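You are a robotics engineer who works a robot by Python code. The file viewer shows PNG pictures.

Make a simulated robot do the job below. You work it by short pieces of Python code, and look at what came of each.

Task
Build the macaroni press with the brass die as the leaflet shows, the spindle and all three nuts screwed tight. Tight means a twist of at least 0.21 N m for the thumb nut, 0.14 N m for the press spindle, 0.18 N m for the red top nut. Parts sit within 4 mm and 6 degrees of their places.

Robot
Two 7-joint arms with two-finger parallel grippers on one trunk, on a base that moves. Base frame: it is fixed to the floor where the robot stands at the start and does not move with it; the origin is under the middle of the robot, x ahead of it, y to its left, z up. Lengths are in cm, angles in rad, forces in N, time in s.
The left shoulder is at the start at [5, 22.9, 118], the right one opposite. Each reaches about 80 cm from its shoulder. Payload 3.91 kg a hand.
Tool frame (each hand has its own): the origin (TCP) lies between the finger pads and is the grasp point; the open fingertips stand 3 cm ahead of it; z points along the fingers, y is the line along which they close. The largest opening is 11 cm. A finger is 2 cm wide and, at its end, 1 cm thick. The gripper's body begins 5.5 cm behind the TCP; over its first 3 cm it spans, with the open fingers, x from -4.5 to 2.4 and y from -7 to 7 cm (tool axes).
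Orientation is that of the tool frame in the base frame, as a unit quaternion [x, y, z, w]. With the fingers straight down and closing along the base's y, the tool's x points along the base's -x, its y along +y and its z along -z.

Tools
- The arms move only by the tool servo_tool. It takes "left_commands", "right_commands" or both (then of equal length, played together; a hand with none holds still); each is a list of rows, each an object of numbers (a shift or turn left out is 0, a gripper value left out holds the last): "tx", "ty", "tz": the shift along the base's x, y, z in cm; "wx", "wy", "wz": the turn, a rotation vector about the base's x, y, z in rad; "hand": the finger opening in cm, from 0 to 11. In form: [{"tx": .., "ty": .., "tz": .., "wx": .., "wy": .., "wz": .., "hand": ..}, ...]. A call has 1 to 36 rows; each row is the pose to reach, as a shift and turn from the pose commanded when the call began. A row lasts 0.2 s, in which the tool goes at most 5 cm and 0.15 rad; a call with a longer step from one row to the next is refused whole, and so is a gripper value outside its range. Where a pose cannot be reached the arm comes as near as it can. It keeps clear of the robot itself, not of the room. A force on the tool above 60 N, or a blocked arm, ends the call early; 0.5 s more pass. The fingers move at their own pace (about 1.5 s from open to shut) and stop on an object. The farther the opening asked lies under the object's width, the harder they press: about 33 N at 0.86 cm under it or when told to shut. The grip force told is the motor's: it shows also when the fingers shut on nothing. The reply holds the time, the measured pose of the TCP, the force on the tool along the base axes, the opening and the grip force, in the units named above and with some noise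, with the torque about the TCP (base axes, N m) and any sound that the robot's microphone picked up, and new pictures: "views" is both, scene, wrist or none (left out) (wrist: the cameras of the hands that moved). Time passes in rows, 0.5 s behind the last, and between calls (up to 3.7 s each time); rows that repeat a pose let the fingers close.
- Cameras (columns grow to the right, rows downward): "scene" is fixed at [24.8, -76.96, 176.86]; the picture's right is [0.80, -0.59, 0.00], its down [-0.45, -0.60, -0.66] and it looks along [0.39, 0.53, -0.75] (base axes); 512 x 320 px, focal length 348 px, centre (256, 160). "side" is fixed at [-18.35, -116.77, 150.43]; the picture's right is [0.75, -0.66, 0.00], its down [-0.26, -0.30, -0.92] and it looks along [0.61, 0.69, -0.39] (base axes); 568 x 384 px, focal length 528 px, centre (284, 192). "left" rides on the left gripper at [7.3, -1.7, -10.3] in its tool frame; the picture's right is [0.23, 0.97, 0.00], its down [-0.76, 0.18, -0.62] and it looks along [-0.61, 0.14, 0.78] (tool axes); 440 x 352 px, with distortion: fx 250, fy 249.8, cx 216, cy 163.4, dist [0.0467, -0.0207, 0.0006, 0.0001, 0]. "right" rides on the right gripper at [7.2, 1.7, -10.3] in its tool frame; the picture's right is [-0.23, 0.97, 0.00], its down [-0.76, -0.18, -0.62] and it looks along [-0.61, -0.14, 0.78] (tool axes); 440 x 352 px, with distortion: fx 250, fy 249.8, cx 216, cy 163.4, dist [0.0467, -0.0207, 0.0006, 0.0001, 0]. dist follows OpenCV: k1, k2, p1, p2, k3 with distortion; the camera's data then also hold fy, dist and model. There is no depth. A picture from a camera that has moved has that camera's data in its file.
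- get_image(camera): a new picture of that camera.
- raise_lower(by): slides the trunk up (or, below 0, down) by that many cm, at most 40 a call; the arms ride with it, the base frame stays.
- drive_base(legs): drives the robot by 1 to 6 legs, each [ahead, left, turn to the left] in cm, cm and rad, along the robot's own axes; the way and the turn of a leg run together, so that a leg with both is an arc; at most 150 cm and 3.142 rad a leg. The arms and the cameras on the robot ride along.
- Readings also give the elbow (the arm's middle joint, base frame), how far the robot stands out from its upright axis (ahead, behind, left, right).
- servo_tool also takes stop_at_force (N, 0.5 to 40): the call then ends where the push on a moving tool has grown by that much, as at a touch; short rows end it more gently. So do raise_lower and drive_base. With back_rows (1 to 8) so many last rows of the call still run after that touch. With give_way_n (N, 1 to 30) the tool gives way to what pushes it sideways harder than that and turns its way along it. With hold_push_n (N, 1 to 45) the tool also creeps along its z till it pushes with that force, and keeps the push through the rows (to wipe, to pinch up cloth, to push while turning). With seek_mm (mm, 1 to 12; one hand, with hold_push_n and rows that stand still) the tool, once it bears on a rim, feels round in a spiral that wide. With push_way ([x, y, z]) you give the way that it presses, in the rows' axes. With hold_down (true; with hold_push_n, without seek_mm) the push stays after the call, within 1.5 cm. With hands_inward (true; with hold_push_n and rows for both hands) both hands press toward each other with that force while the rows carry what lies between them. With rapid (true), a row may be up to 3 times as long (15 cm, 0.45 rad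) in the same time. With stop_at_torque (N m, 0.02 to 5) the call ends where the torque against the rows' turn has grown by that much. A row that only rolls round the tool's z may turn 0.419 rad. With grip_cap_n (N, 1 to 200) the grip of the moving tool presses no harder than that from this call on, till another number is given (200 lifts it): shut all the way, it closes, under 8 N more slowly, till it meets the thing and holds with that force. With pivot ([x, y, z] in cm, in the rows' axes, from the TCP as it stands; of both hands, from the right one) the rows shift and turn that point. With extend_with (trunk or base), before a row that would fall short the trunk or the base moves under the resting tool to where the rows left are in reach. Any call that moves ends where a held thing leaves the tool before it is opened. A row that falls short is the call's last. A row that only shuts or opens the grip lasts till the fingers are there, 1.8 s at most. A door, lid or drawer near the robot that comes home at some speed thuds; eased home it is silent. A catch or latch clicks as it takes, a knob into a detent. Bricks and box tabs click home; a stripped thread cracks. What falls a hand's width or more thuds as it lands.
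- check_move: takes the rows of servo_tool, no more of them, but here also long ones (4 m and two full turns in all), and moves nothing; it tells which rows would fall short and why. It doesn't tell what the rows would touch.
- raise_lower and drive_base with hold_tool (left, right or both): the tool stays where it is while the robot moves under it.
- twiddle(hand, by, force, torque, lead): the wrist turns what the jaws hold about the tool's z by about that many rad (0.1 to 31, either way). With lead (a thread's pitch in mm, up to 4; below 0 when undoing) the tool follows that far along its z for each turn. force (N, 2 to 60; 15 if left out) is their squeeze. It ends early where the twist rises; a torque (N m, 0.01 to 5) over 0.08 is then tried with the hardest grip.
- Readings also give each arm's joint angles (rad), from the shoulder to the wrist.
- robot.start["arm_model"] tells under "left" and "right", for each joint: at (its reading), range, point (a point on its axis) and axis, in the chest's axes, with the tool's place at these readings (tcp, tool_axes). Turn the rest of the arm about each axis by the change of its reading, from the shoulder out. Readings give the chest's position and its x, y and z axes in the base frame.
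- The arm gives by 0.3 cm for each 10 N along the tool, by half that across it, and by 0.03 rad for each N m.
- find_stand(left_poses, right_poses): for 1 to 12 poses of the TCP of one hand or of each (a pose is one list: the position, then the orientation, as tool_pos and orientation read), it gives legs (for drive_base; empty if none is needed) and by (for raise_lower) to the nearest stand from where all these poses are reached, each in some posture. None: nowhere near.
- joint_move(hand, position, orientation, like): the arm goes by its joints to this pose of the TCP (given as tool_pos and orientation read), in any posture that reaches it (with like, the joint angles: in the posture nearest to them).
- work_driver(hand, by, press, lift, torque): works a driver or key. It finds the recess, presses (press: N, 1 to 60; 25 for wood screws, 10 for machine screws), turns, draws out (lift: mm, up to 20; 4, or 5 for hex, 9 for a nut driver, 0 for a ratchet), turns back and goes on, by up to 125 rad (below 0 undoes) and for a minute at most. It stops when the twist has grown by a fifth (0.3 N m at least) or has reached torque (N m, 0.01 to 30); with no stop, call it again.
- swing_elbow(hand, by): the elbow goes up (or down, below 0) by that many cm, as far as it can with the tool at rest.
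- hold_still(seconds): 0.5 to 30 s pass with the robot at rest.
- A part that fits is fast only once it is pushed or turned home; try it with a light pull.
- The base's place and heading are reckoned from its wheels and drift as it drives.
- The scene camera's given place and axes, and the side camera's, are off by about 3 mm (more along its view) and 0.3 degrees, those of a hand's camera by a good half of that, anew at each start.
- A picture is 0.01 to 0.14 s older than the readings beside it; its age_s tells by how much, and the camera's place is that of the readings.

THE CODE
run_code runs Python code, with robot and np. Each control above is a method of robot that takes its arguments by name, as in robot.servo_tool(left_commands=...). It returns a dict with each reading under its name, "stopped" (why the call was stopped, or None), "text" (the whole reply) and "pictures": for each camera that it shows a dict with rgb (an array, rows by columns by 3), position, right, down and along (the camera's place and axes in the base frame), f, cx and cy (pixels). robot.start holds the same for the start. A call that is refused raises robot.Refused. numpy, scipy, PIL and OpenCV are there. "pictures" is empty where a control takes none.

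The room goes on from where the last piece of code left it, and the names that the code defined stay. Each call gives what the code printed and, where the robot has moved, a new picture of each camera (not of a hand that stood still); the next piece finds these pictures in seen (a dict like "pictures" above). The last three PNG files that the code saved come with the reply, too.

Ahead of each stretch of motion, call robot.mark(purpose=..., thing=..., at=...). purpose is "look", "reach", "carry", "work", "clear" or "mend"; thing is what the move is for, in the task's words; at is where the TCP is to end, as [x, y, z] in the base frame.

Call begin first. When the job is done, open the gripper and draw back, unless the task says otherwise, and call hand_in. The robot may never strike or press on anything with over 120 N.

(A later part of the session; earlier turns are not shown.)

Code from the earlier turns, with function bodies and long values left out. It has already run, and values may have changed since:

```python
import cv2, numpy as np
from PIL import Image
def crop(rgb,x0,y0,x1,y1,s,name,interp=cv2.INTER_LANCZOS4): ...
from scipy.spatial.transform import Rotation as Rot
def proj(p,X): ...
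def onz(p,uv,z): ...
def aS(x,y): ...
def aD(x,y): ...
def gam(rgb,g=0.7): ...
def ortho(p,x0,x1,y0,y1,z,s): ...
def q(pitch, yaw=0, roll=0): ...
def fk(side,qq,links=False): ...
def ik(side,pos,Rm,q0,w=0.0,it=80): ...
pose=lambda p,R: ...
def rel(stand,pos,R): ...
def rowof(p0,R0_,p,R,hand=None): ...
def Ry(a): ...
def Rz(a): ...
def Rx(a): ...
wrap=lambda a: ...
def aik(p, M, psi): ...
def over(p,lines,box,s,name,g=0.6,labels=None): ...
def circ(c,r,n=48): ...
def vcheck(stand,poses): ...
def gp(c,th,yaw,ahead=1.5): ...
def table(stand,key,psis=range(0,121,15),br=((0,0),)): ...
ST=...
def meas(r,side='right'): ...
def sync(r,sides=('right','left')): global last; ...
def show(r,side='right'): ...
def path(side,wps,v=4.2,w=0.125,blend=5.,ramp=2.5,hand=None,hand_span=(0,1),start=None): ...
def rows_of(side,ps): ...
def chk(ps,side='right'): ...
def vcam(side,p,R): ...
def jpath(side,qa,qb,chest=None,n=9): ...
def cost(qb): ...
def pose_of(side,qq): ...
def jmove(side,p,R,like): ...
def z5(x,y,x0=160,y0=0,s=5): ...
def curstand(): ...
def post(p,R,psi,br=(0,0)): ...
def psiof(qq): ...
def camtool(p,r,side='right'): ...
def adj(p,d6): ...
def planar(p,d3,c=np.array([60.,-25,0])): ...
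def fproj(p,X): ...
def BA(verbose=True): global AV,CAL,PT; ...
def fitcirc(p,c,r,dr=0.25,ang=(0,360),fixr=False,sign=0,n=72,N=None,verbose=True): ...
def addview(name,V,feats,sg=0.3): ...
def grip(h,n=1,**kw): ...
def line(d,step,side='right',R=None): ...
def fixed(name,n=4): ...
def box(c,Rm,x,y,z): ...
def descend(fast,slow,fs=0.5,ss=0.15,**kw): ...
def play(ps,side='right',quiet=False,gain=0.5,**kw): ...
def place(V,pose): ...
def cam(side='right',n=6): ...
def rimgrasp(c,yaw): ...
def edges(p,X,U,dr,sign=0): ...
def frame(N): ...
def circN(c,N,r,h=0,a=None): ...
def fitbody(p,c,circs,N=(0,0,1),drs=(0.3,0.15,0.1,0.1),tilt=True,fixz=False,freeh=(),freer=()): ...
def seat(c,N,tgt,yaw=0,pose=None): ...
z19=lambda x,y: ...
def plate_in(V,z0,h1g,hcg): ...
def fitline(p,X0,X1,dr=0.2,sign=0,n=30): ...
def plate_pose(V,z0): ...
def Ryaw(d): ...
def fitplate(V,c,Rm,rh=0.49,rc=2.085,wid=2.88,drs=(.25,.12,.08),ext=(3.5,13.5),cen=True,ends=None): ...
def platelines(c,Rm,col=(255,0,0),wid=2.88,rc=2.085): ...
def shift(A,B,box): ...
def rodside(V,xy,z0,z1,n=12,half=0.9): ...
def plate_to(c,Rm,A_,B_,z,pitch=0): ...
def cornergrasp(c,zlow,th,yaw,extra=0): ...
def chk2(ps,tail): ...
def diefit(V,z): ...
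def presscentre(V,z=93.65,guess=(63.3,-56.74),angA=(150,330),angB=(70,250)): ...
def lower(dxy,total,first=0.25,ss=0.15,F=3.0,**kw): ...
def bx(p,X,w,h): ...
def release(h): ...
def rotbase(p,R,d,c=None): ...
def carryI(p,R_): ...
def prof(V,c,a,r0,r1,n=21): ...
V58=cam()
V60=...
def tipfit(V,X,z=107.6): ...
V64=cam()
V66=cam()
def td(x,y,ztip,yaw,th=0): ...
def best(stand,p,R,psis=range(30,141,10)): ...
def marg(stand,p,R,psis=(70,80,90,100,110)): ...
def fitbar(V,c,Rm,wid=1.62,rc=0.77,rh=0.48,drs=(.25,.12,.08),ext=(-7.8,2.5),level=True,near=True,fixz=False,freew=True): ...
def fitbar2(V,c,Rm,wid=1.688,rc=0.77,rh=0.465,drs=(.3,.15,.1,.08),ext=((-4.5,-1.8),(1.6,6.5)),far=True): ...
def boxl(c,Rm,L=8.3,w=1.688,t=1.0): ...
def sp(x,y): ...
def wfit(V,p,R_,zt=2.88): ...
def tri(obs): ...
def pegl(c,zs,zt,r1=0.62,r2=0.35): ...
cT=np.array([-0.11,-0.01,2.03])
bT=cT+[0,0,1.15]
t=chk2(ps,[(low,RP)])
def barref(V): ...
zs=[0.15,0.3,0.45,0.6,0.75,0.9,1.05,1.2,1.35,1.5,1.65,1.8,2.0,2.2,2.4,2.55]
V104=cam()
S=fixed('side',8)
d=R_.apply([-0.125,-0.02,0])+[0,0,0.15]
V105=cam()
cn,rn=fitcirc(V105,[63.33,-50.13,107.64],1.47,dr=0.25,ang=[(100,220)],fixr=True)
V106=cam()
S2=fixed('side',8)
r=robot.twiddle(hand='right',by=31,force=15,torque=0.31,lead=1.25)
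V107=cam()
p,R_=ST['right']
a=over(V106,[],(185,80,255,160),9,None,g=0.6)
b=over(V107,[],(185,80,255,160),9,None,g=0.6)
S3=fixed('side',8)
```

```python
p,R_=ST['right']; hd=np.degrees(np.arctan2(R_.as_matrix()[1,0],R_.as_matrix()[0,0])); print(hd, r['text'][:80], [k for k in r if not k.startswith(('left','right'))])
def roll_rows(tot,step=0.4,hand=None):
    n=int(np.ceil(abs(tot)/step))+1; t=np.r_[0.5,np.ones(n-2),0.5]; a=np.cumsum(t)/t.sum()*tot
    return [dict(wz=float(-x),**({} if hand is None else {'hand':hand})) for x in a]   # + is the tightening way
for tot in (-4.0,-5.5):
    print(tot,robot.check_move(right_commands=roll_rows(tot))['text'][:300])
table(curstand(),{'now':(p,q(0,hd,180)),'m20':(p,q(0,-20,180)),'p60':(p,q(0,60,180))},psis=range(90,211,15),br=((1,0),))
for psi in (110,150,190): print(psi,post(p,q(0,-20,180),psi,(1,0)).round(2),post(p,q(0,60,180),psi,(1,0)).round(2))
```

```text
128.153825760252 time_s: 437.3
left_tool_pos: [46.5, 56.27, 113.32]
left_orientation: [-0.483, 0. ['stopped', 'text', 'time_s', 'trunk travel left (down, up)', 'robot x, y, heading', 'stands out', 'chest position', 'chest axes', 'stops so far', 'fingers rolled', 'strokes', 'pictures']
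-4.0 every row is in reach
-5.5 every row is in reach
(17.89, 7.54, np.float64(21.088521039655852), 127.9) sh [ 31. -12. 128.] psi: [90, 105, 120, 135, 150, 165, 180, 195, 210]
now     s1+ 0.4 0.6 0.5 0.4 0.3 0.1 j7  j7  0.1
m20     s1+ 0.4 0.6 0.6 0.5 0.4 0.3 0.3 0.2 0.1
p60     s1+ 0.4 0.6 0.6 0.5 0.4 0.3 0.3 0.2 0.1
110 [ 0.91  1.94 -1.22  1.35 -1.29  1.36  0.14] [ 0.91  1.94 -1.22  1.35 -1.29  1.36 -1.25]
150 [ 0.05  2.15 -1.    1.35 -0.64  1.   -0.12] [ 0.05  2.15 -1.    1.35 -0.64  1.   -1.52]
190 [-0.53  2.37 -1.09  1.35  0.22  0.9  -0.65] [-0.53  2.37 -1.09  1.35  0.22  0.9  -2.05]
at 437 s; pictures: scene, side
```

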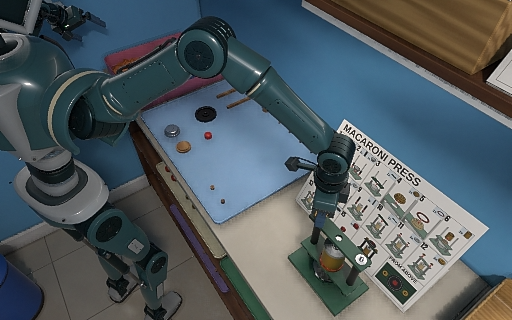

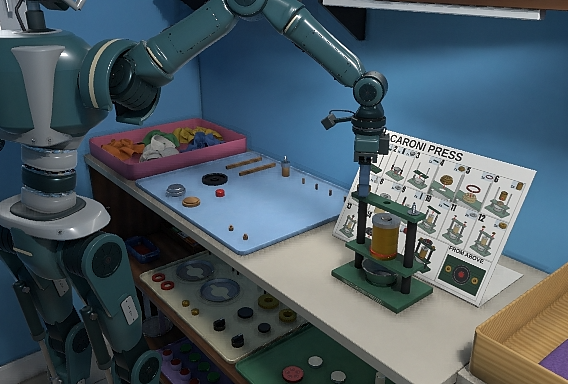

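```python
r=robot.servo_tool(right_commands=roll_rows(-5.3),stop_at_force=8); sync(r,('right',)); show(r)
V108=cam(); p,R_=ST['right']; hd=np.degrees(np.arctan2(R_.as_matrix()[1,0],R_.as_matrix()[0,0])); print(hd,psiof(np.array(r['right_joint angles'])))
cn,rn=fitcirc(V108,np.r_[p[:2],107.2],1.47,dr=0.3,ang=[(hd+120,hd+240)],fixr=True); print(cn-p,R_.inv().apply(cn-p))
over(V108,[(circ(cn,1.47),(255,0,0))],(180,80,260,165),9,'a.png',g=0.7);
```

```text
t=440.8 stop=None pos=[ 63.36 -50.07 109.45] z=[ 0.018 -0.004 -1.   ] F=[0.5, 0.1, 0.6] T=[0.02, 0.0, 0.02] gap=4.44 grip=0.1
   q=[0.497, 2.023, -1.079, 1.363, -1.031, 1.159, -1.541] elbow=[36.43, -40.76, 139.02]
    {"right joints allow a turn about the tool's z of": [5.76, -1.396], 'stops so far': 1}
71.86182779022157 127.48024188984793
   circle [ 63.315 -50.247 107.2  ] r 1.47 res 0.009 n 24
[-0.045 -0.177 -2.25 ] [-0.186 -0.029  2.25 ]
at 441 s; pictures: scene, right, side, a.png
```

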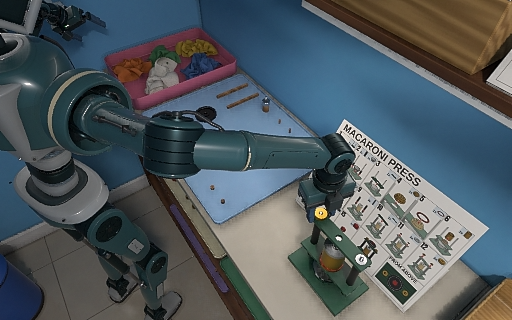

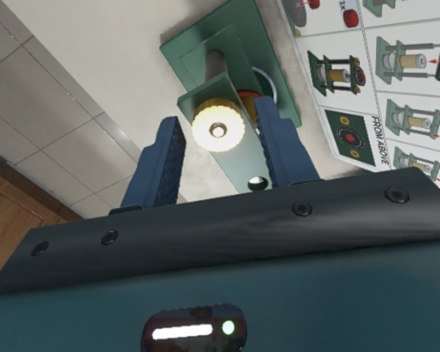

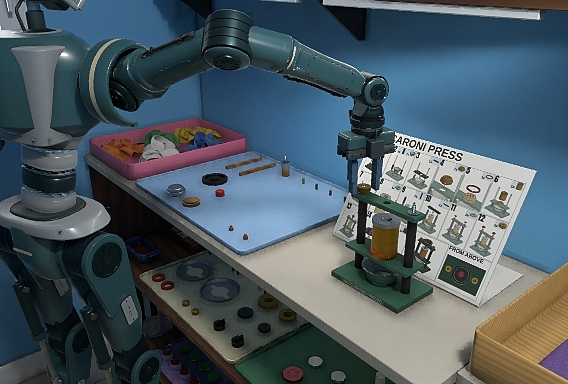

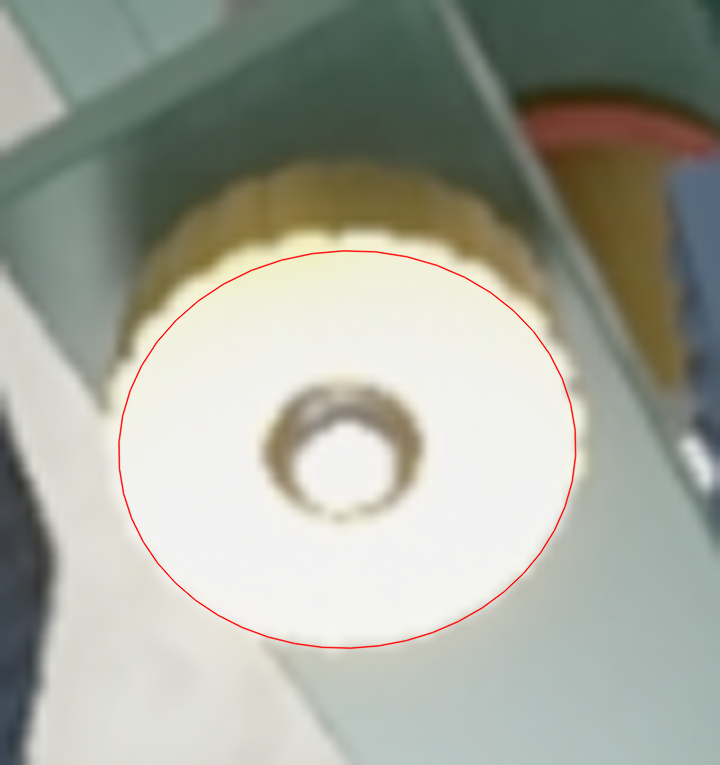

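```python
r=play([(p+[-0.02,-0.11,0],q(0,hd,180),None)],gain=1)
r=robot.twiddle(hand='right',by=9.4,force=15,torque=0.31,lead=1.25); sync(r,('right',)); show(r); print(r['text'][-400:])
V109=cam(); p,R_=ST['right']
over(V109,[],(180,80,260,165),9,'a.png',g=0.7);
S3=fixed('side',8); over(S3,[],(345,170,385,205),16,'b.png',g=0.7);
```

```text
err [ 0.09 -0.06 -0.06] [-0.002 -0.001 -0.   ]
t=441.4 stop=None pos=[ 63.43 -50.24 109.39] z=[ 0.001 -0.002 -1.   ] F=[-0.1, 0.0, -0.6] T=[0.0, -0.02, 0.0] gap=4.44 grip=0.0
   q=[0.483, 2.012, -1.063, 1.342, -1.033, 1.187, -1.543] elbow=[36.83, -40.52, 138.39]
    {"right joints allow a turn about the tool's z of": [5.585, -1.396], 'stops so far': 1}
t=470.9 stop=the twist at the wrist rose to the torque asked for pos=[ 63.42 -50.05 109.33] z=[ 0.003  0.008 -1.   ] F=[0.1, 0.0, -0.4] T=[0.05, 0.01, 0.0] gap=4.52 grip=0.1
   q=[-0.188, 2.225, -1.011, 1.346, -0.318, 0.922, 1.574] elbow=[43.85, -34.33, 144.94]
    {'stops so far': 1, 'fingers rolled': 6.562, 'strokes': 4}
.318, 0.922, 1.574]
right_elbow: [43.85, -34.33, 144.94]
trunk travel left (down, up): [-49.9, 0.4]
robot x, y, heading: [17.85, 7.52, 0.365]
stands out: [50.0, 29.5, 48.8, 76.2]
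chest position: [17.89, 7.54, 127.9]
chest axes: [[0.933, 0.3598, 0.0], [-0.3598, 0.933, 0.0], [0.0, 0.0, 1.0]]
stops so far: 1
fingers rolled: 6.562
strokes: 4
stopped: the twist at the wrist rose to the torque asked for
at 471 s; pictures: scene, right, side, a.png, b.png
```

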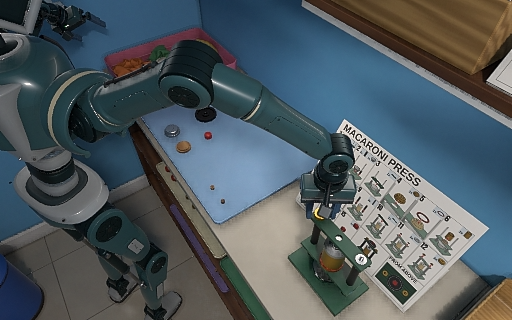

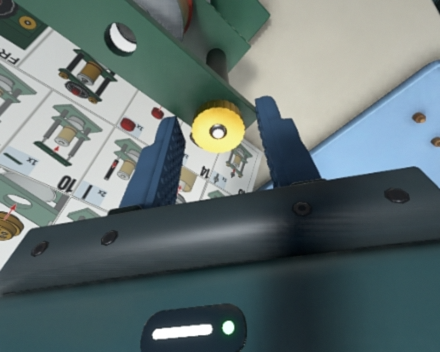

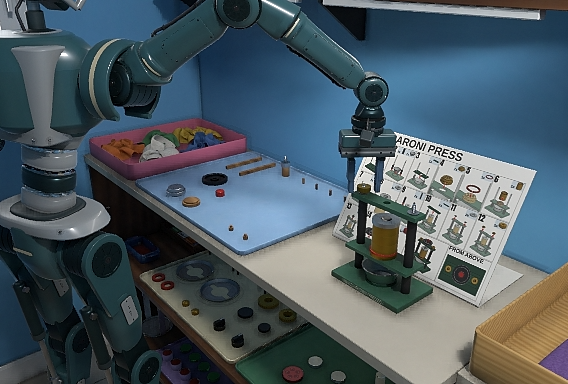

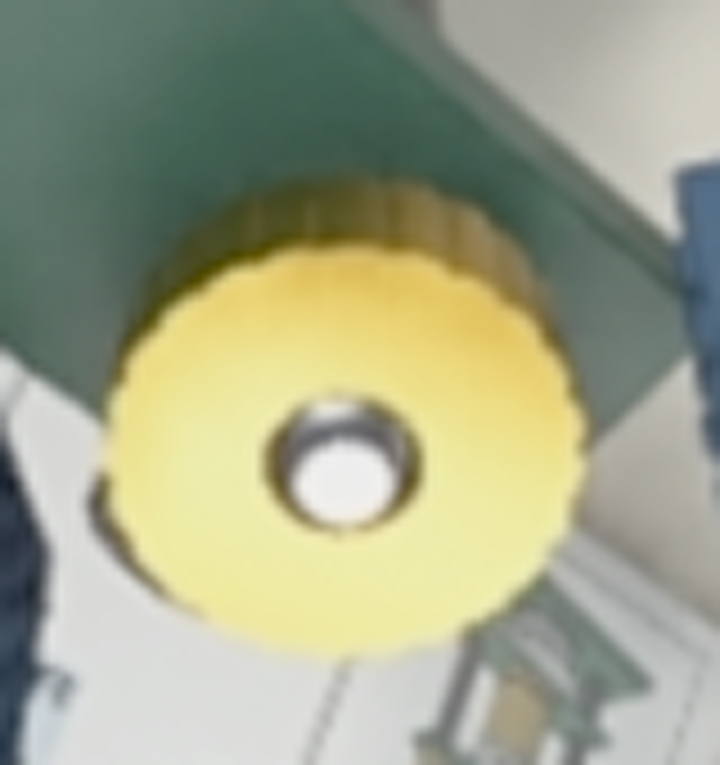

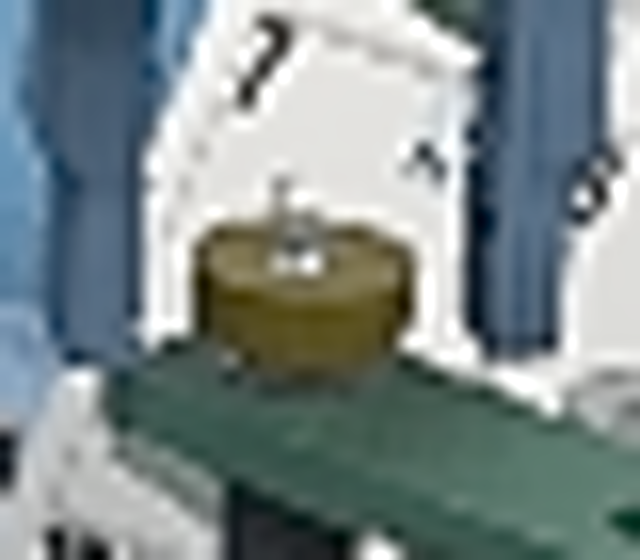

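```python
N2=np.array([91.68,-26.62,87.6])
for nm,V in (('V58',V58),('V60',V60),('V64',V64),('V66',V66)):
    c,r_=fitcirc(V,N2,1.48,dr=0.3,ang=[(-150,60)],verbose=False); ch,rh=fitcirc(V,c,0.48,dr=0.2,verbose=False); print(nm,c,round(r_,2),ch,V['position'].round(1))
def fingers(c,yaw,gap,z,t=1.0):
    h_=Ryaw(yaw).apply([1,0,0]); l=Ryaw(yaw).apply([0,1,0]); out=[]
    for s in (1,-1): out.append((np.array([np.r_[c[:2],z]+a*h_+s*b*l for a,b in((-1,gap/2),(1,gap/2),(1,gap/2+t),(-1,gap/2+t),(-1,gap/2))]),(255,0,0)))
    return out
V=V60; c,_=fitcirc(V,N2,1.48,dr=0.3,verbose=False)
L=fingers(c,88,3.8,86.6)+[(circ(c,1.48),(0,255,0))]+[(np.array([[x,y,86.0] for y in (-34,-30,-26,-22)]),(255,255,0)) for x in (97,98,99)]
over(V,L,(240,55,350,175),8,'a.png',g=0.8)
print([onz(V60,np.array(u),86.0).round(2) for u in ([300.,72.],[100.,85.])],[onz(V64,np.array(u),86.0).round(2) for u in ([300.,55.],[100.,57.])])
```

```text
V58 [ 91.76  -26.666  87.6  ] 1.5 [ 91.752 -26.629  87.6  ] [ 82.4 -24.2 113.6]
V60 [ 91.77  -26.684  87.6  ] 1.49 [ 91.773 -26.662  87.6  ] [ 86.9 -23.6 109.4]
V64 [ 91.817 -26.773  87.6  ] 1.49 [ 91.774 -26.708  87.6  ] [ 83.  -18.6 113.6]
V66 [ 91.788 -26.73   87.6  ] 1.5 [ 91.79  -26.723  87.6  ] [ 87.3 -17.7 109.6]
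[array([ 97.72, -27.98,  86.  ]), array([98.22, -7.7 , 86.  ])] [array([ 97.81, -22.83,  86.  ]), array([98.54,  1.25, 86.  ])]
at 471 s; pictures: a.png
```

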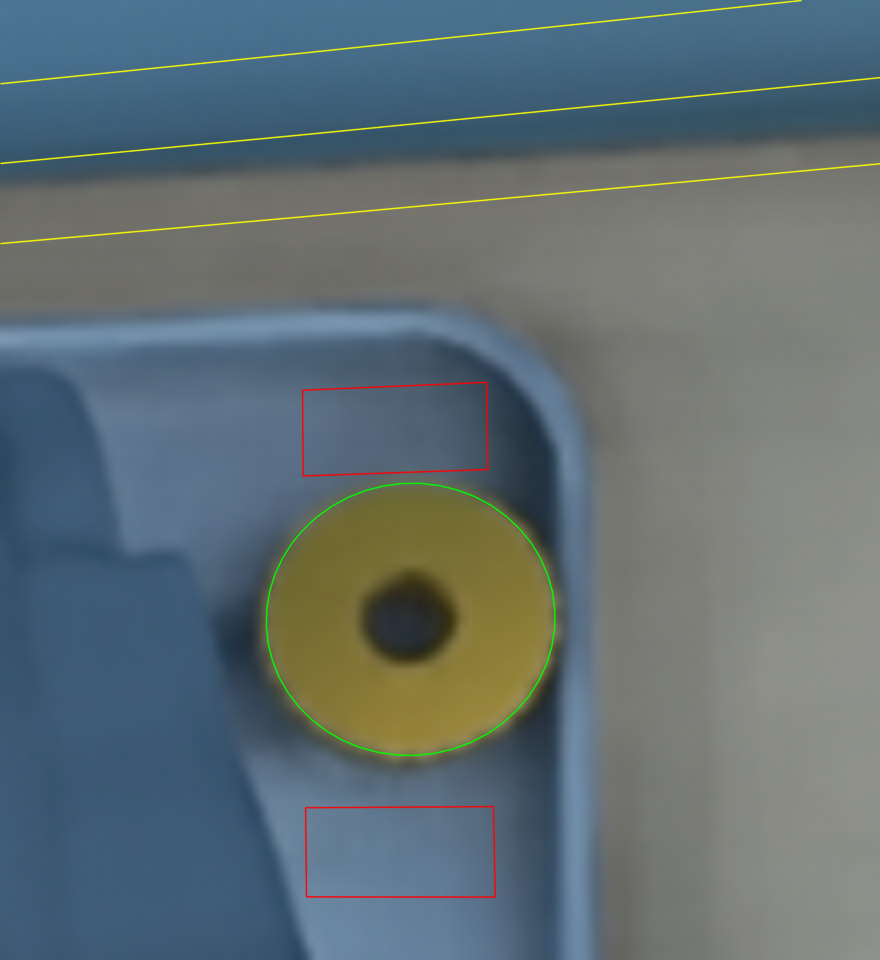

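```python
NEW=(17.5,3.0,37.0,121.0); cs=curstand(); cs=(r['robot x, y, heading'][0],r['robot x, y, heading'][1],np.degrees(r['robot x, y, heading'][2]),cs[3]); print(cs)
def to_old(p,R,dz=True):
    Q=Ryaw(cs[2]-NEW[2]); x=Q.apply(np.array(p,float)-[NEW[0],NEW[1],0])+[cs[0],cs[1],(cs[3]-NEW[3]) if dz else 0]; return x,Q*R
N2=np.array([91.77,-26.68,87.6])
RN=Rot.from_euler('y',-4.5,degrees=True)*q(0,88,180); print(RN.as_matrix()[:,2])
gN=np.r_[N2[:2]+[-0.05,0.15],86.75]-3.1*RN.as_matrix()[:,2]; preN=gN+[-0.3,0.3,3.2]
p,R_=ST['right']; hd=np.degrees(np.arctan2(R_.as_matrix()[1,0],R_.as_matrix()[0,0])); print(hd,psiof(np.array(r['right_joint angles'])))
for mid in (np.array([68,-33,111.]),np.array([60,-28,111.])):
    hdm=hd+165
    ps=path('right',[(p+[0,0,3.2],q(0,hd+15,180)),(mid,q(0,hdm,180))],w=0.138,blend=1.5,ramp=2)
    seg2=path('right',[to_old(preN+[-3,1,5],RN),to_old(preN,RN),to_old(gN,RN)],w=0.138,start=(mid,q(0,hdm,180)))
    print(len(ps),chk2(ps,[]),'|',robot.check_move(right_commands=[rowof(p,R_,a,b) for a,b,_ in ps[2::3]])['text'][:100])
    # long turn: rotation vectors beyond pi
    rows=[]
    for a,b,_ in ps[2::3]+seg2[1::2]+[seg2[-1]]:
        rv=(b*R_.inv()).as_rotvec()
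        if rv[2]<-0.5: rv=rv*(1-2*np.pi/np.linalg.norm(rv))
        rows.append(dict(tx=a[0]-p[0],ty=a[1]-p[1],tz=a[2]-p[2],wx=rv[0],wy=rv[1],wz=rv[2]))
    print(len(rows),robot.check_move(right_commands=[{k:float(v) for k,v in x.items()} for x in rows])['text'][:400])
table(NEW,{'n2':(gN,RN)},psis=range(60,181,15),br=((0,0),(1,0)))
```

```text
(17.85, 7.52, np.float64(20.91295952227505), 127.9)
[ 0.078  0.    -0.997]
-128.20233921583625 165.20215777529904
23 every row is in reach | every row is in reach
12 every row is in reach
23 every row is in reach | every row is in reach
13 every row is in reach
(17.5, 3.0, 37.0, 121.0) sh [ 35. -12. 121.] psi: [60, 75, 90, 105, 120, 135, 150, 165, 180]
n2      s0+ 0.5 0.6 0.7 0.8 0.5 j3  j3  j3  j3  | s1+ j1  j1  j1  j1  j1  j1  j1  j1  j1
at 471 s; pictures: scene, side
```

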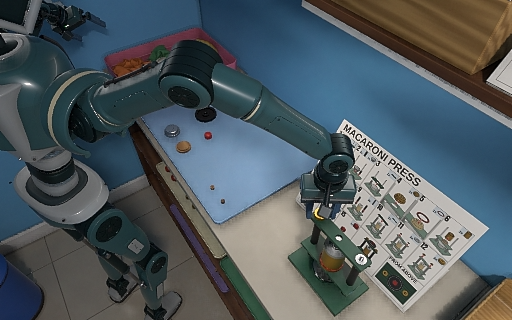

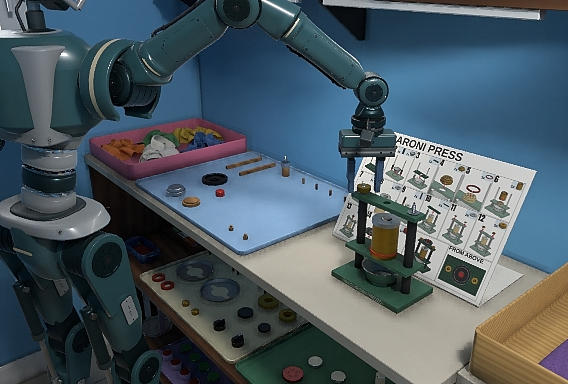

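```python
mid=np.array([68,-33,111.5]); hdm=hd+165
ps=path('right',[(p+[0,0,3.2],q(0,hd+15,180)),(mid,q(0,hdm,180))],w=0.138,blend=1.5,ramp=2,hand=3.6,hand_span=(0.4,1))
robot.mark(purpose='reach',thing='second thumb nut',at=[float(a) for a in gN])
r=play(ps); assert r['stopped'] is None
dth=np.radians(NEW[2]-cs[2]); d=Ryaw(-(cs[2]+NEW[2])/2).apply([NEW[0]-cs[0],NEW[1]-cs[1],0])
r=robot.drive_base(legs=[[float(d[0]),float(d[1]),float(dth)]]); sync(r); show(r); print(r['robot x, y, heading'],r['chest position'],r['stands out'],r['left_tool_pos'])
```

```text
err [ 0.22 -0.11 -0.13] [-0.002 -0.001  0.001]
t=475.9 stop=None pos=[ 68.22 -33.11 111.37] z=[ 0.001 -0.002 -1.   ] F=[0.6, -0.8, 0.0] T=[0.01, 0.0, 0.01] gap=3.64 grip=0.0
   q=[0.096, 2.084, -0.538, 1.714, -1.075, 1.133, -0.414] elbow=[41.21, -37.61, 142.24]
    {"right joints allow a turn about the tool's z of": [4.014, -2.618], 'stops so far': 1}
t=477.4 stop=None pos=[ 77.07 -22.02 111.3 ] z=[-0.001 -0.003 -1.   ] F=[0.4, -0.8, -0.2] T=[-0.04, -0.03, 0.02] gap=3.64 grip=0.0
   q=[0.096, 2.084, -0.538, 1.714, -1.073, 1.133, -0.412] elbow=[52.28, -33.76, 142.61]
    {'stops so far': 1}
[17.68, 3.31, 0.646] [17.48, 3.04, 127.83] [50.0, 29.5, 48.8, 62.0] [31.57, 57.81, 113.31]
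at 477 s; pictures: scene, right, left, side
```

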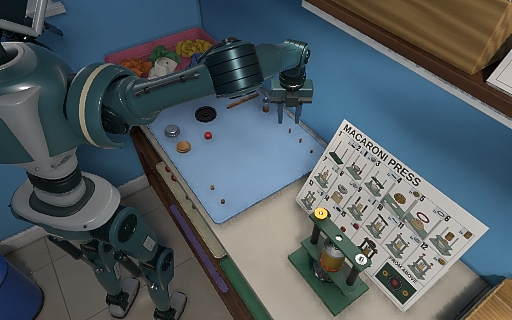

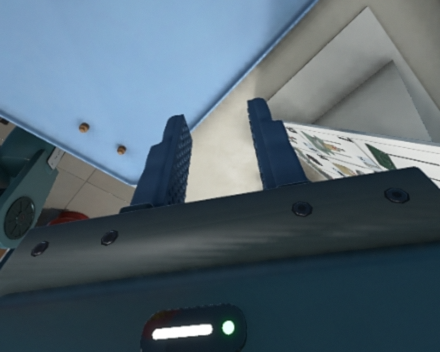

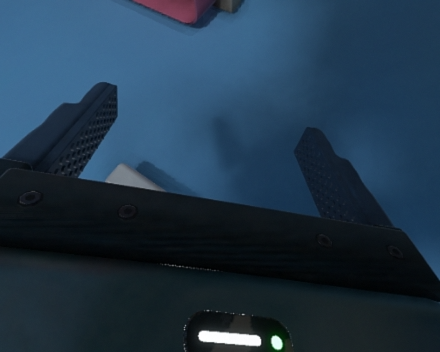

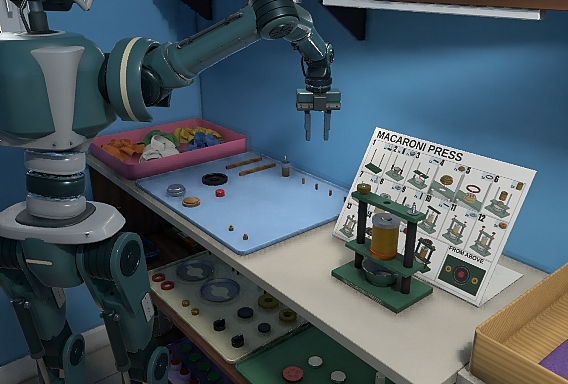

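```python
r=robot.raise_lower(by=-7); sync(r); show(r); print(r['chest position'])
V110=cam(); p,R_=ST['right']
crop(gam(V110['rgb'],.8),0,0,440,220,3,'a.png')
for nm,X in (('peg1',[53.6,-14.25,87.55]),('n2',N2)): print(nm,proj(V110,X))
preN=gN+[-1.0,0.8,4.0]
ps=path('right',[(preN+[-3,1.5,4],RN),(preN,RN)],v=3.5,blend=3); print(len(ps),chk2(ps,[(gN,RN),(gN+[0,0,4],RN)]))
```

```text
t=478.8 stop=None pos=[ 76.97 -22.15 104.52] z=[-0.001 -0.003 -1.   ] F=[-0.9, -0.3, -0.3] T=[0.01, 0.0, -0.02] gap=3.64 grip=0.1
   q=[0.098, 2.086, -0.538, 1.714, -1.073, 1.133, -0.412] elbow=[52.19, -33.84, 135.1]
    {'stops so far': 1}
[17.58, 3.09, 120.85]
peg1 [ 59.351 155.45 ]
n2 [377.872 -58.432]
9 every row is in reach
at 479 s; pictures: scene, right, left, side, a.png
```

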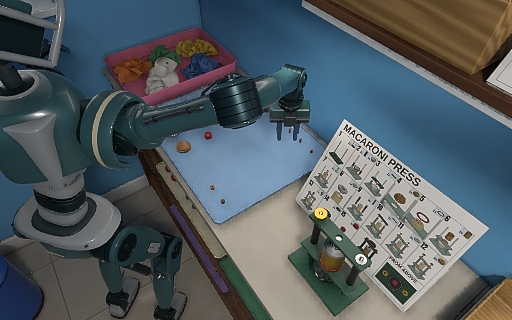

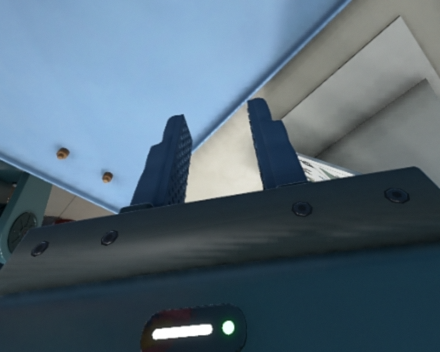

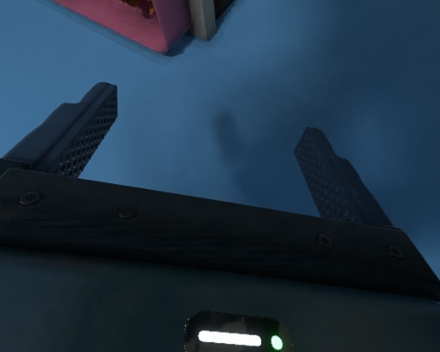

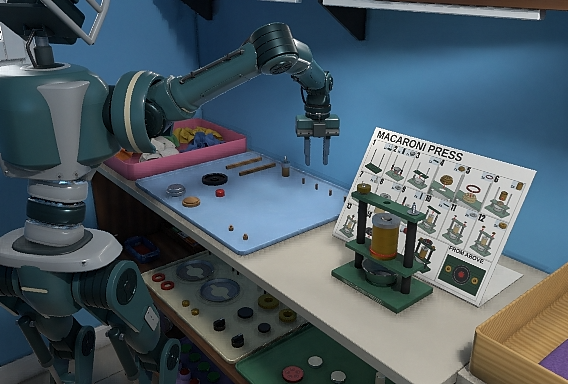

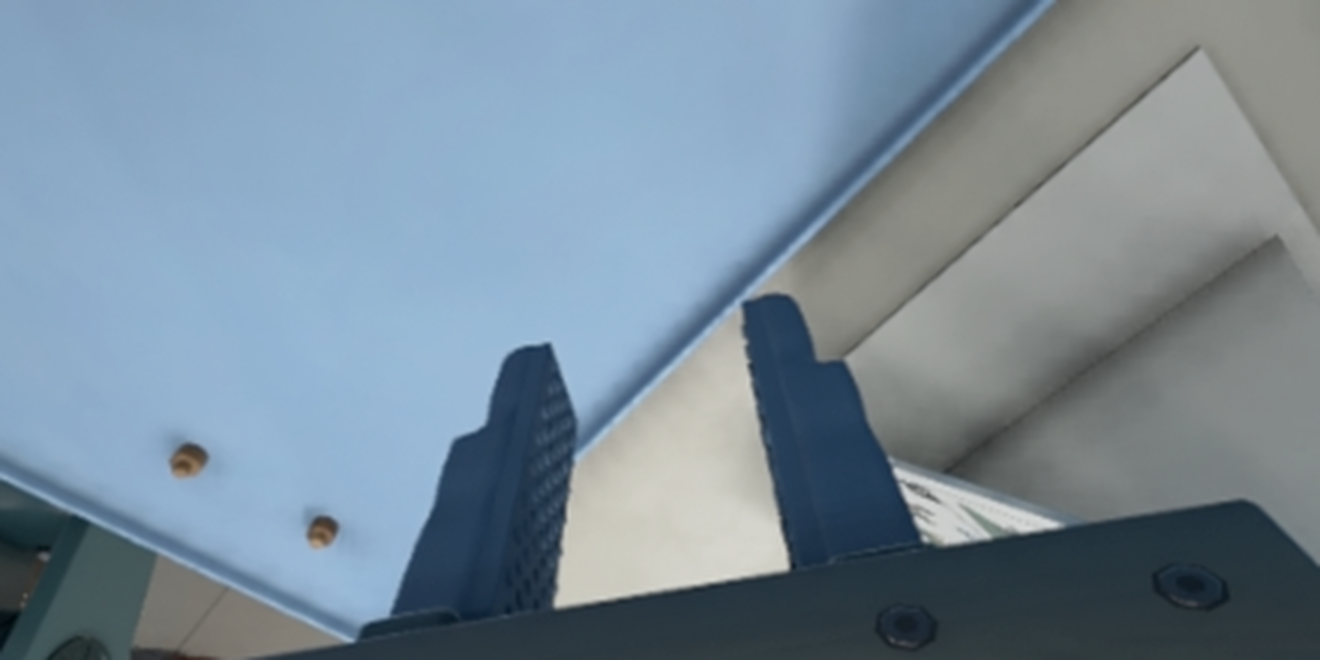

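```python
r=play(ps); V111=cam(); p,R_=ST['right']
c0=onz(V111,proj(V111,N2),87.6)
cn,rn=fitcirc(V111,N2,1.49,dr=0.4,ang=[(190,350)]); ch,rh=fitcirc(V111,cn,0.47,dr=0.2)
over(V111,[(circ(cn,rn),(0,255,0))]+fingers(cn+[-0.05,0.15,0],88,3.6,86.75),(150,30,320,160),7,'a.png',g=0.7)
S=fixed('side',6); over(S,[],(290,90,400,220),7,'b.png',g=0.7);
```

```text
err [ 0.243 -0.09  -0.14 ] [ 0.003 -0.002  0.002]
t=481.1 stop=None pos=[ 90.72 -25.82  93.7 ] z=[ 0.081  0.003 -0.997] F=[-0.5, -0.3, 0.4] T=[0.01, 0.03, 0.0] gap=3.64 grip=0.0
   q=[-1.077, 1.951, 0.346, 0.953, -0.934, 1.025, -1.395] elbow=[61.83, -28.19, 124.91]
    {"right joints allow a turn about the tool's z of": [4.887, -1.571], 'stops so far': 1}
   circle [ 91.584 -26.978  87.6  ] r 1.527 res 0.013 n 32
   circle [ 91.59  -26.992  87.6  ] r 0.497 res 0.006 n 72
at 481 s; pictures: scene, right, side, a.png, b.png
```

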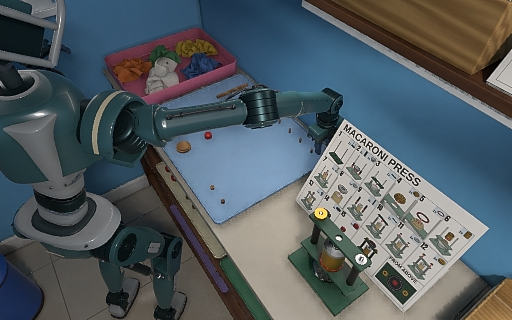

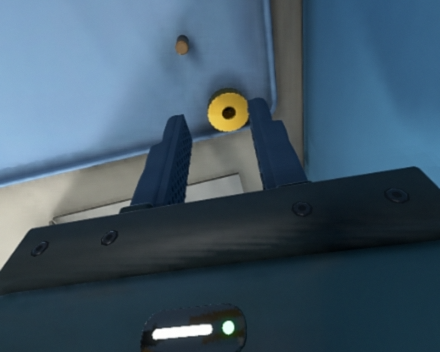

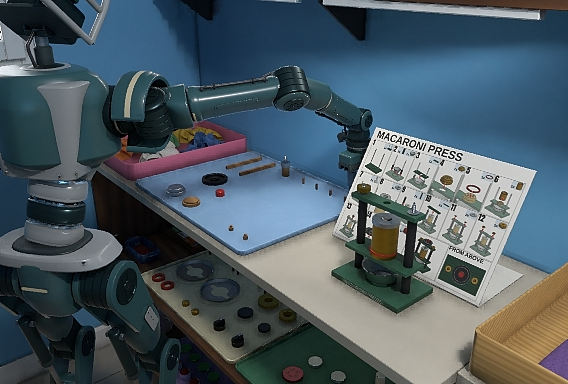

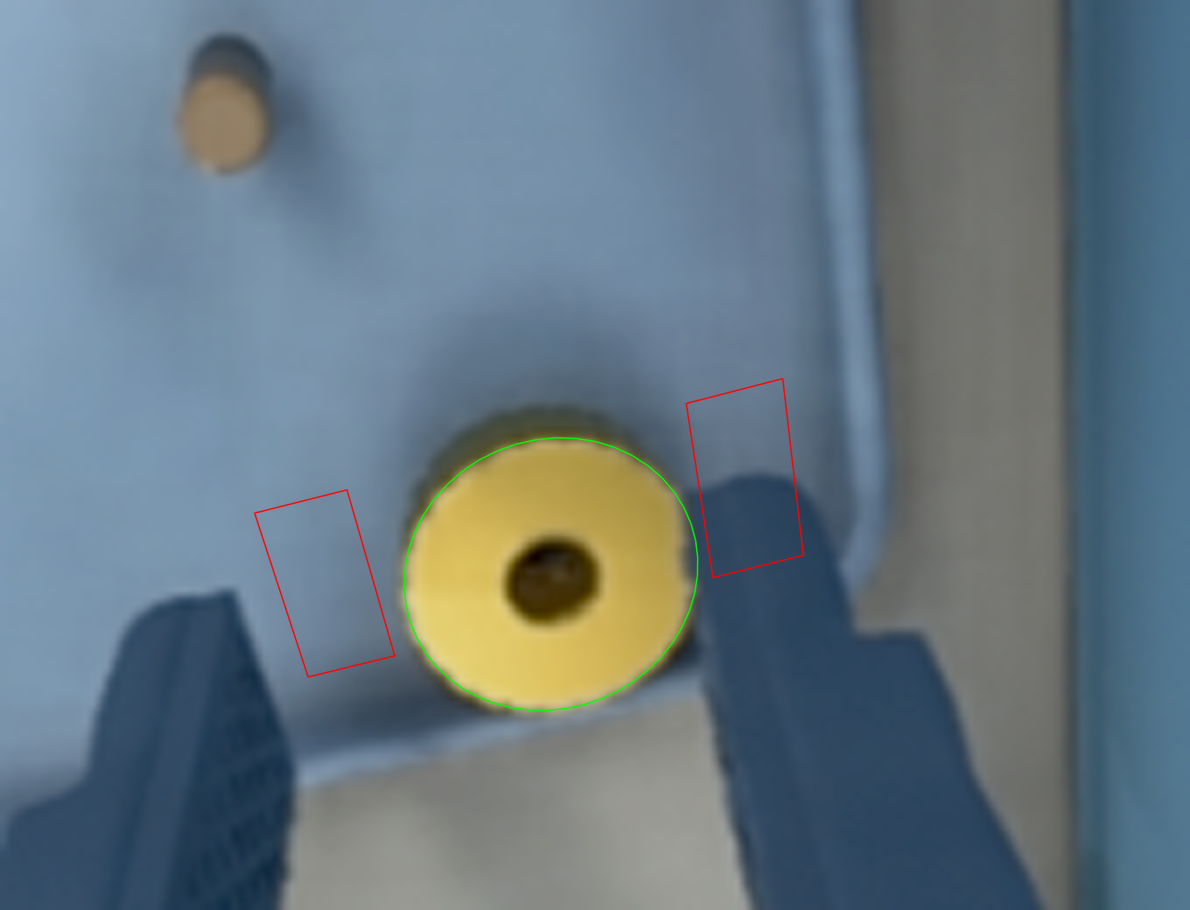

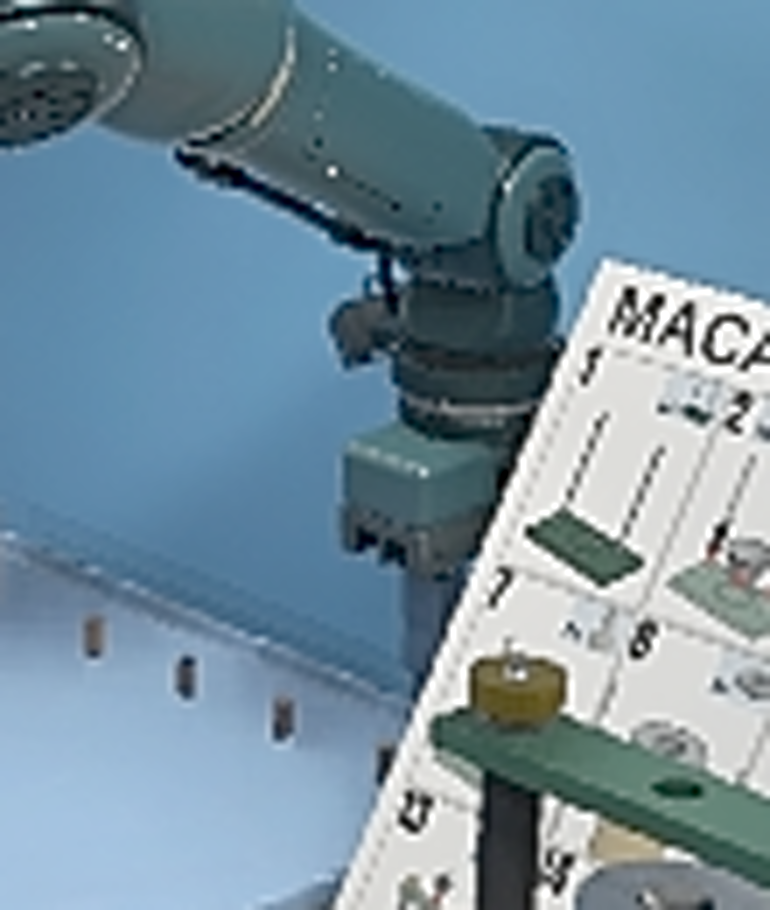

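```python
zz=RN.as_matrix()[:,2]
gN=np.r_[91.585-0.03,-26.93+0.1,86.85]-3.1*zz
ps=path('right',[(gN-2.2*zz,RN),(gN-1.2*zz,RN)],v=1.2,blend=1); t=chk2(ps,[(gN,RN)]); print(t); assert 'every' in t
r=play(ps,stop_at_force=6); V112=cam(); p,R_=ST['right']
for z in (87.6,87.8): cn,rn=fitcirc(V112,[91.585,-26.95,z],1.5,dr=0.25,ang=[(215,325)]); ch,rh=fitcirc(V112,cn,0.49,dr=0.2); print(R_.inv().apply(ch-p))
over(V112,[(circ(cn,rn),(0,255,0))],(170,70,290,170),8,'a.png',g=0.7);
```

```text
right hand would fall short: row 5, 6 (row 5: joint 1 at its end (1 is at the shoulder); short by 0.5 cm and 0.0 rad; another posture of the arm reach
Traceback (most recent call last):
  File "code177", line 3, in <module>
    ps=path('right',[(gN-2.2*zz,RN),(gN-1.2*zz,RN)],v=1.2,blend=1); t=chk2(ps,[(gN,RN)]); print(t); assert 'every' in t
                                                                                                           ^^^^^^^^^^^^
AssertionError
at 481 s; pictures: scene, side
```

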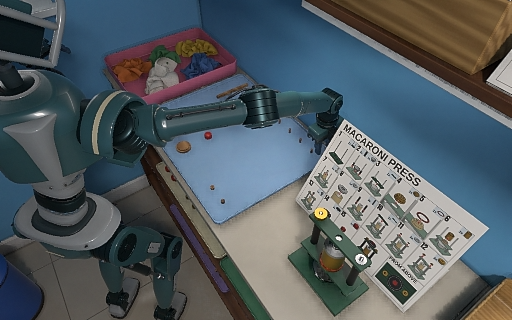

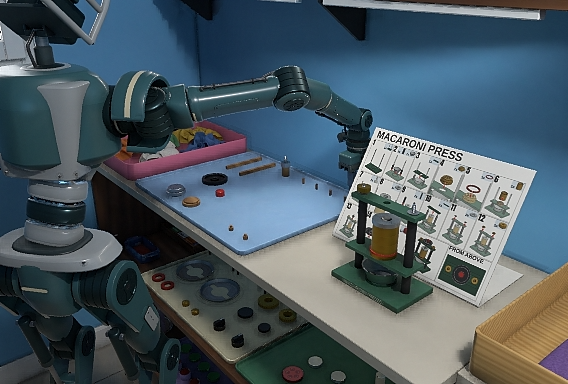

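```python
p,R_=ST['right']
above=gN+[-0.08,0,3.9]; print(gN,above,p)
print(chk2([(above,RN,None)],[(above+[0.08,0,-1.0],RN)]))
st=curstand(); print(st)
for dz in (0,-2.9,-3.9):
    table((st[0],st[1],st[2],st[3]+dz),{'g':(gN,RN)},psis=range(110,181,10),br=((1,0),))
print(psiof(np.array(r['right_joint angles'])))
```

```text
[ 91.312 -26.83   89.94 ] [ 91.232 -26.83   93.84 ] [ 90.598 -25.775  93.77 ]
every row is in reach
(17.6, 3.1, np.float64(37.10710556194933), 120.85)
(17.6, 3.1, np.float64(37.10710556194933), 120.85) sh [ 35. -12. 121.] psi: [110, 120, 130, 140, 150, 160, 170, 180]
g       s1+ j1  j1  j1  j1  j1  j1  j1  j1 
(17.6, 3.1, np.float64(37.10710556194933), 117.94999999999999) sh [ 35. -12. 118.] psi: [110, 120, 130, 140, 150, 160, 170, 180]
g       s1+ j1  j1  j1  j1  j1  j1  j1  j1 
(17.6, 3.1, np.float64(37.10710556194933), 116.94999999999999) sh [ 35. -12. 117.] psi: [110, 120, 130, 140, 150, 160, 170, 180]
g       s1+ j1  j1  j1  0.1 0.1 0.1 0.1 j1 
133.89200425697277
at 481 s; pictures: scene, side
```

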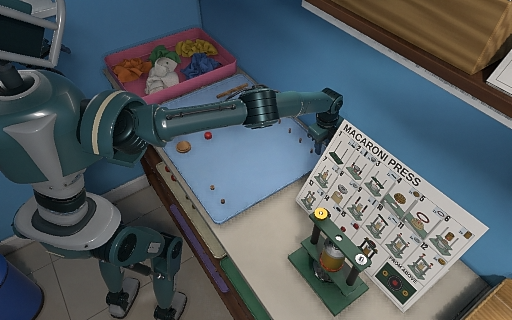

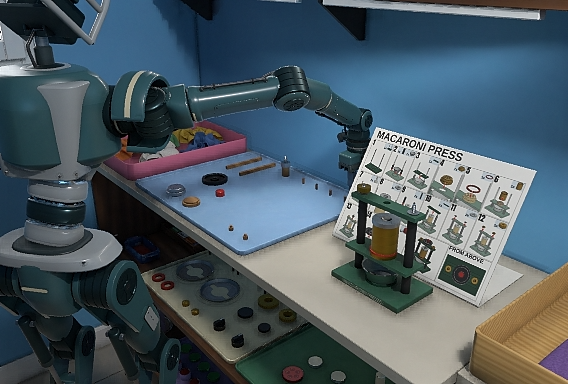

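```python
r=play(path('right',[(above,RN)],v=1.0),gain=1)
r=robot.raise_lower(by=-2.9,stop_at_force=6); sync(r); show(r); V112=cam(); p,R_=ST['right']
for z in (87.6,87.8): cn,rn=fitcirc(V112,[91.585,-26.95,z],1.5,dr=0.25,ang=[(215,325)]); ch,rh=fitcirc(V112,cn,0.49,dr=0.2); print(R_.inv().apply(ch-p))
over(V112,[(circ(cn,rn),(0,255,0))],(170,70,290,170),8,'a.png',g=0.7);
```

```text
err [-0.102  0.21  -0.1  ] [ 0.003 -0.002  0.002]
t=482.2 stop=None pos=[ 91.13 -26.62  93.74] z=[ 0.081  0.003 -0.997] F=[0.1, -0.4, 0.3] T=[-0.03, -0.01, -0.01] gap=3.64 grip=0.0
   q=[-1.129, 1.963, 0.374, 0.88, -0.89, 1.044, -1.45] elbow=[62.17, -27.78, 124.67]
    {"right joints allow a turn about the tool's z of": [4.887, -1.571], 'stops so far': 1}
t=484.7 stop=None pos=[ 91.27 -26.79  90.9 ] z=[ 0.081  0.003 -0.997] F=[-0.2, -0.6, -0.6] T=[-0.01, -0.05, 0.02] gap=3.64 grip=0.1
   q=[-1.131, 1.963, 0.375, 0.88, -0.89, 1.044, -1.45] elbow=[62.26, -27.38, 121.51]
    {'stops so far': 1}
   circle [ 91.581 -26.877  87.6  ] r 1.578 res 0.008 n 22
   circle [ 91.582 -26.953  87.6  ] r 0.5 res 0.006 n 72
[-0.171  0.052  3.314]
   circle [ 91.592 -26.771  87.8  ] r 1.556 res 0.008 n 22
   circle [ 91.592 -26.847  87.8  ] r 0.492 res 0.006 n 72
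[-0.063  0.074  3.116]
at 485 s; pictures: scene, right, left, side, a.png
```

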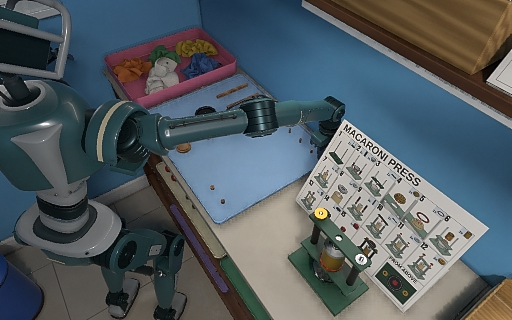

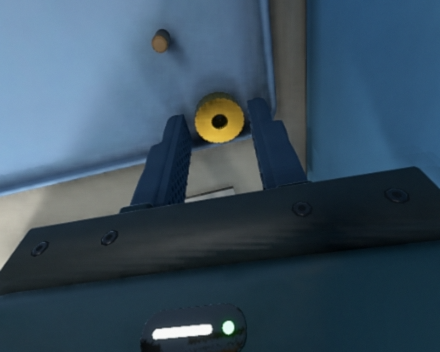

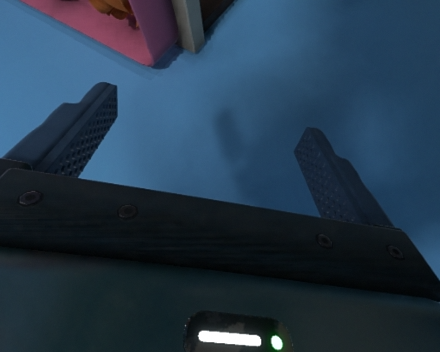

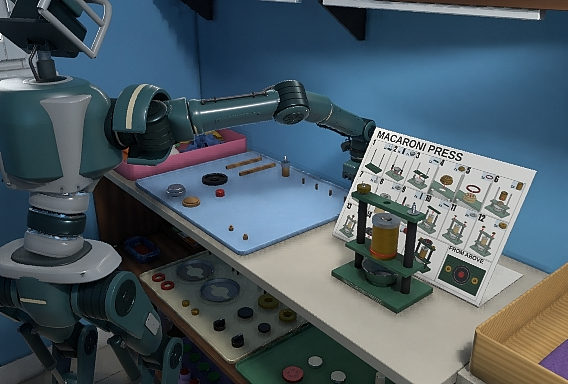

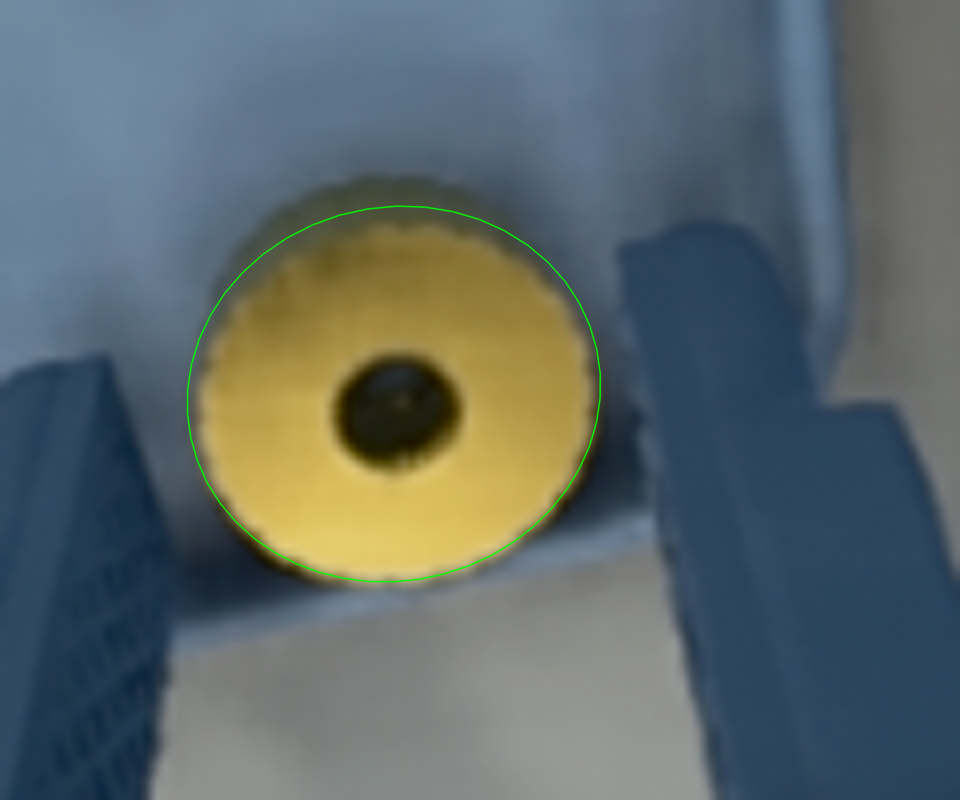

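```python
p,R_=ST['right']; zz=R_.as_matrix()[:,2]
ps=[(p+zz*k+[0.02,-0.04,0],R_,None) for k in (0.25,0.55,0.8,0.98,1.1)]; print(chk2(ps,[]))
r=play(ps,stop_at_force=4)
r=grip(2.2); V113=cam(); p,R_=ST['right']
ch,rh=fitcirc(V113,p+R_.apply([-0.12,0,2.2]),0.49,dr=0.25); print(R_.inv().apply(ch-p))
over(V113,[(circ(ch,1.49),(0,255,0))],(170,80,270,170),8,'a.png',g=0.7);
```

```text
every row is in reach
   err [-0.039  0.107  0.046] [0. 0. 0.]
t=486.1 stop=None pos=[ 91.34 -26.72  89.85] z=[ 0.081  0.003 -0.997] F=[0.7, 0.3, 0.0] T=[0.01, 0.03, -0.04] gap=3.64 grip=0.1
   q=[-1.15, 2.016, 0.262, 0.852, -0.738, 0.995, -1.508] elbow=[62.75, -26.51, 121.46]
    {"right joints allow a turn about the tool's z of": [4.712, -1.396], 'stops so far': 1}
t=486.8 stop=None pos=[ 91.34 -26.75  89.87] z=[ 0.082  0.001 -0.997] F=[0.7, 0.3, -0.5] T=[-0.02, 0.01, 0.0] gap=2.95 grip=26.2
   q=[-1.148, 2.016, 0.262, 0.853, -0.74, 0.995, -1.508] elbow=[62.75, -26.51, 121.46]
    {"right joints allow a turn about the tool's z of": [4.712, -1.396], 'stops so far': 1}
   circle [ 91.555 -26.827  87.633] r 0.501 res 0.008 n 72
[-0.059  0.021  2.202]
at 487 s; pictures: scene, right, side, a.png
```

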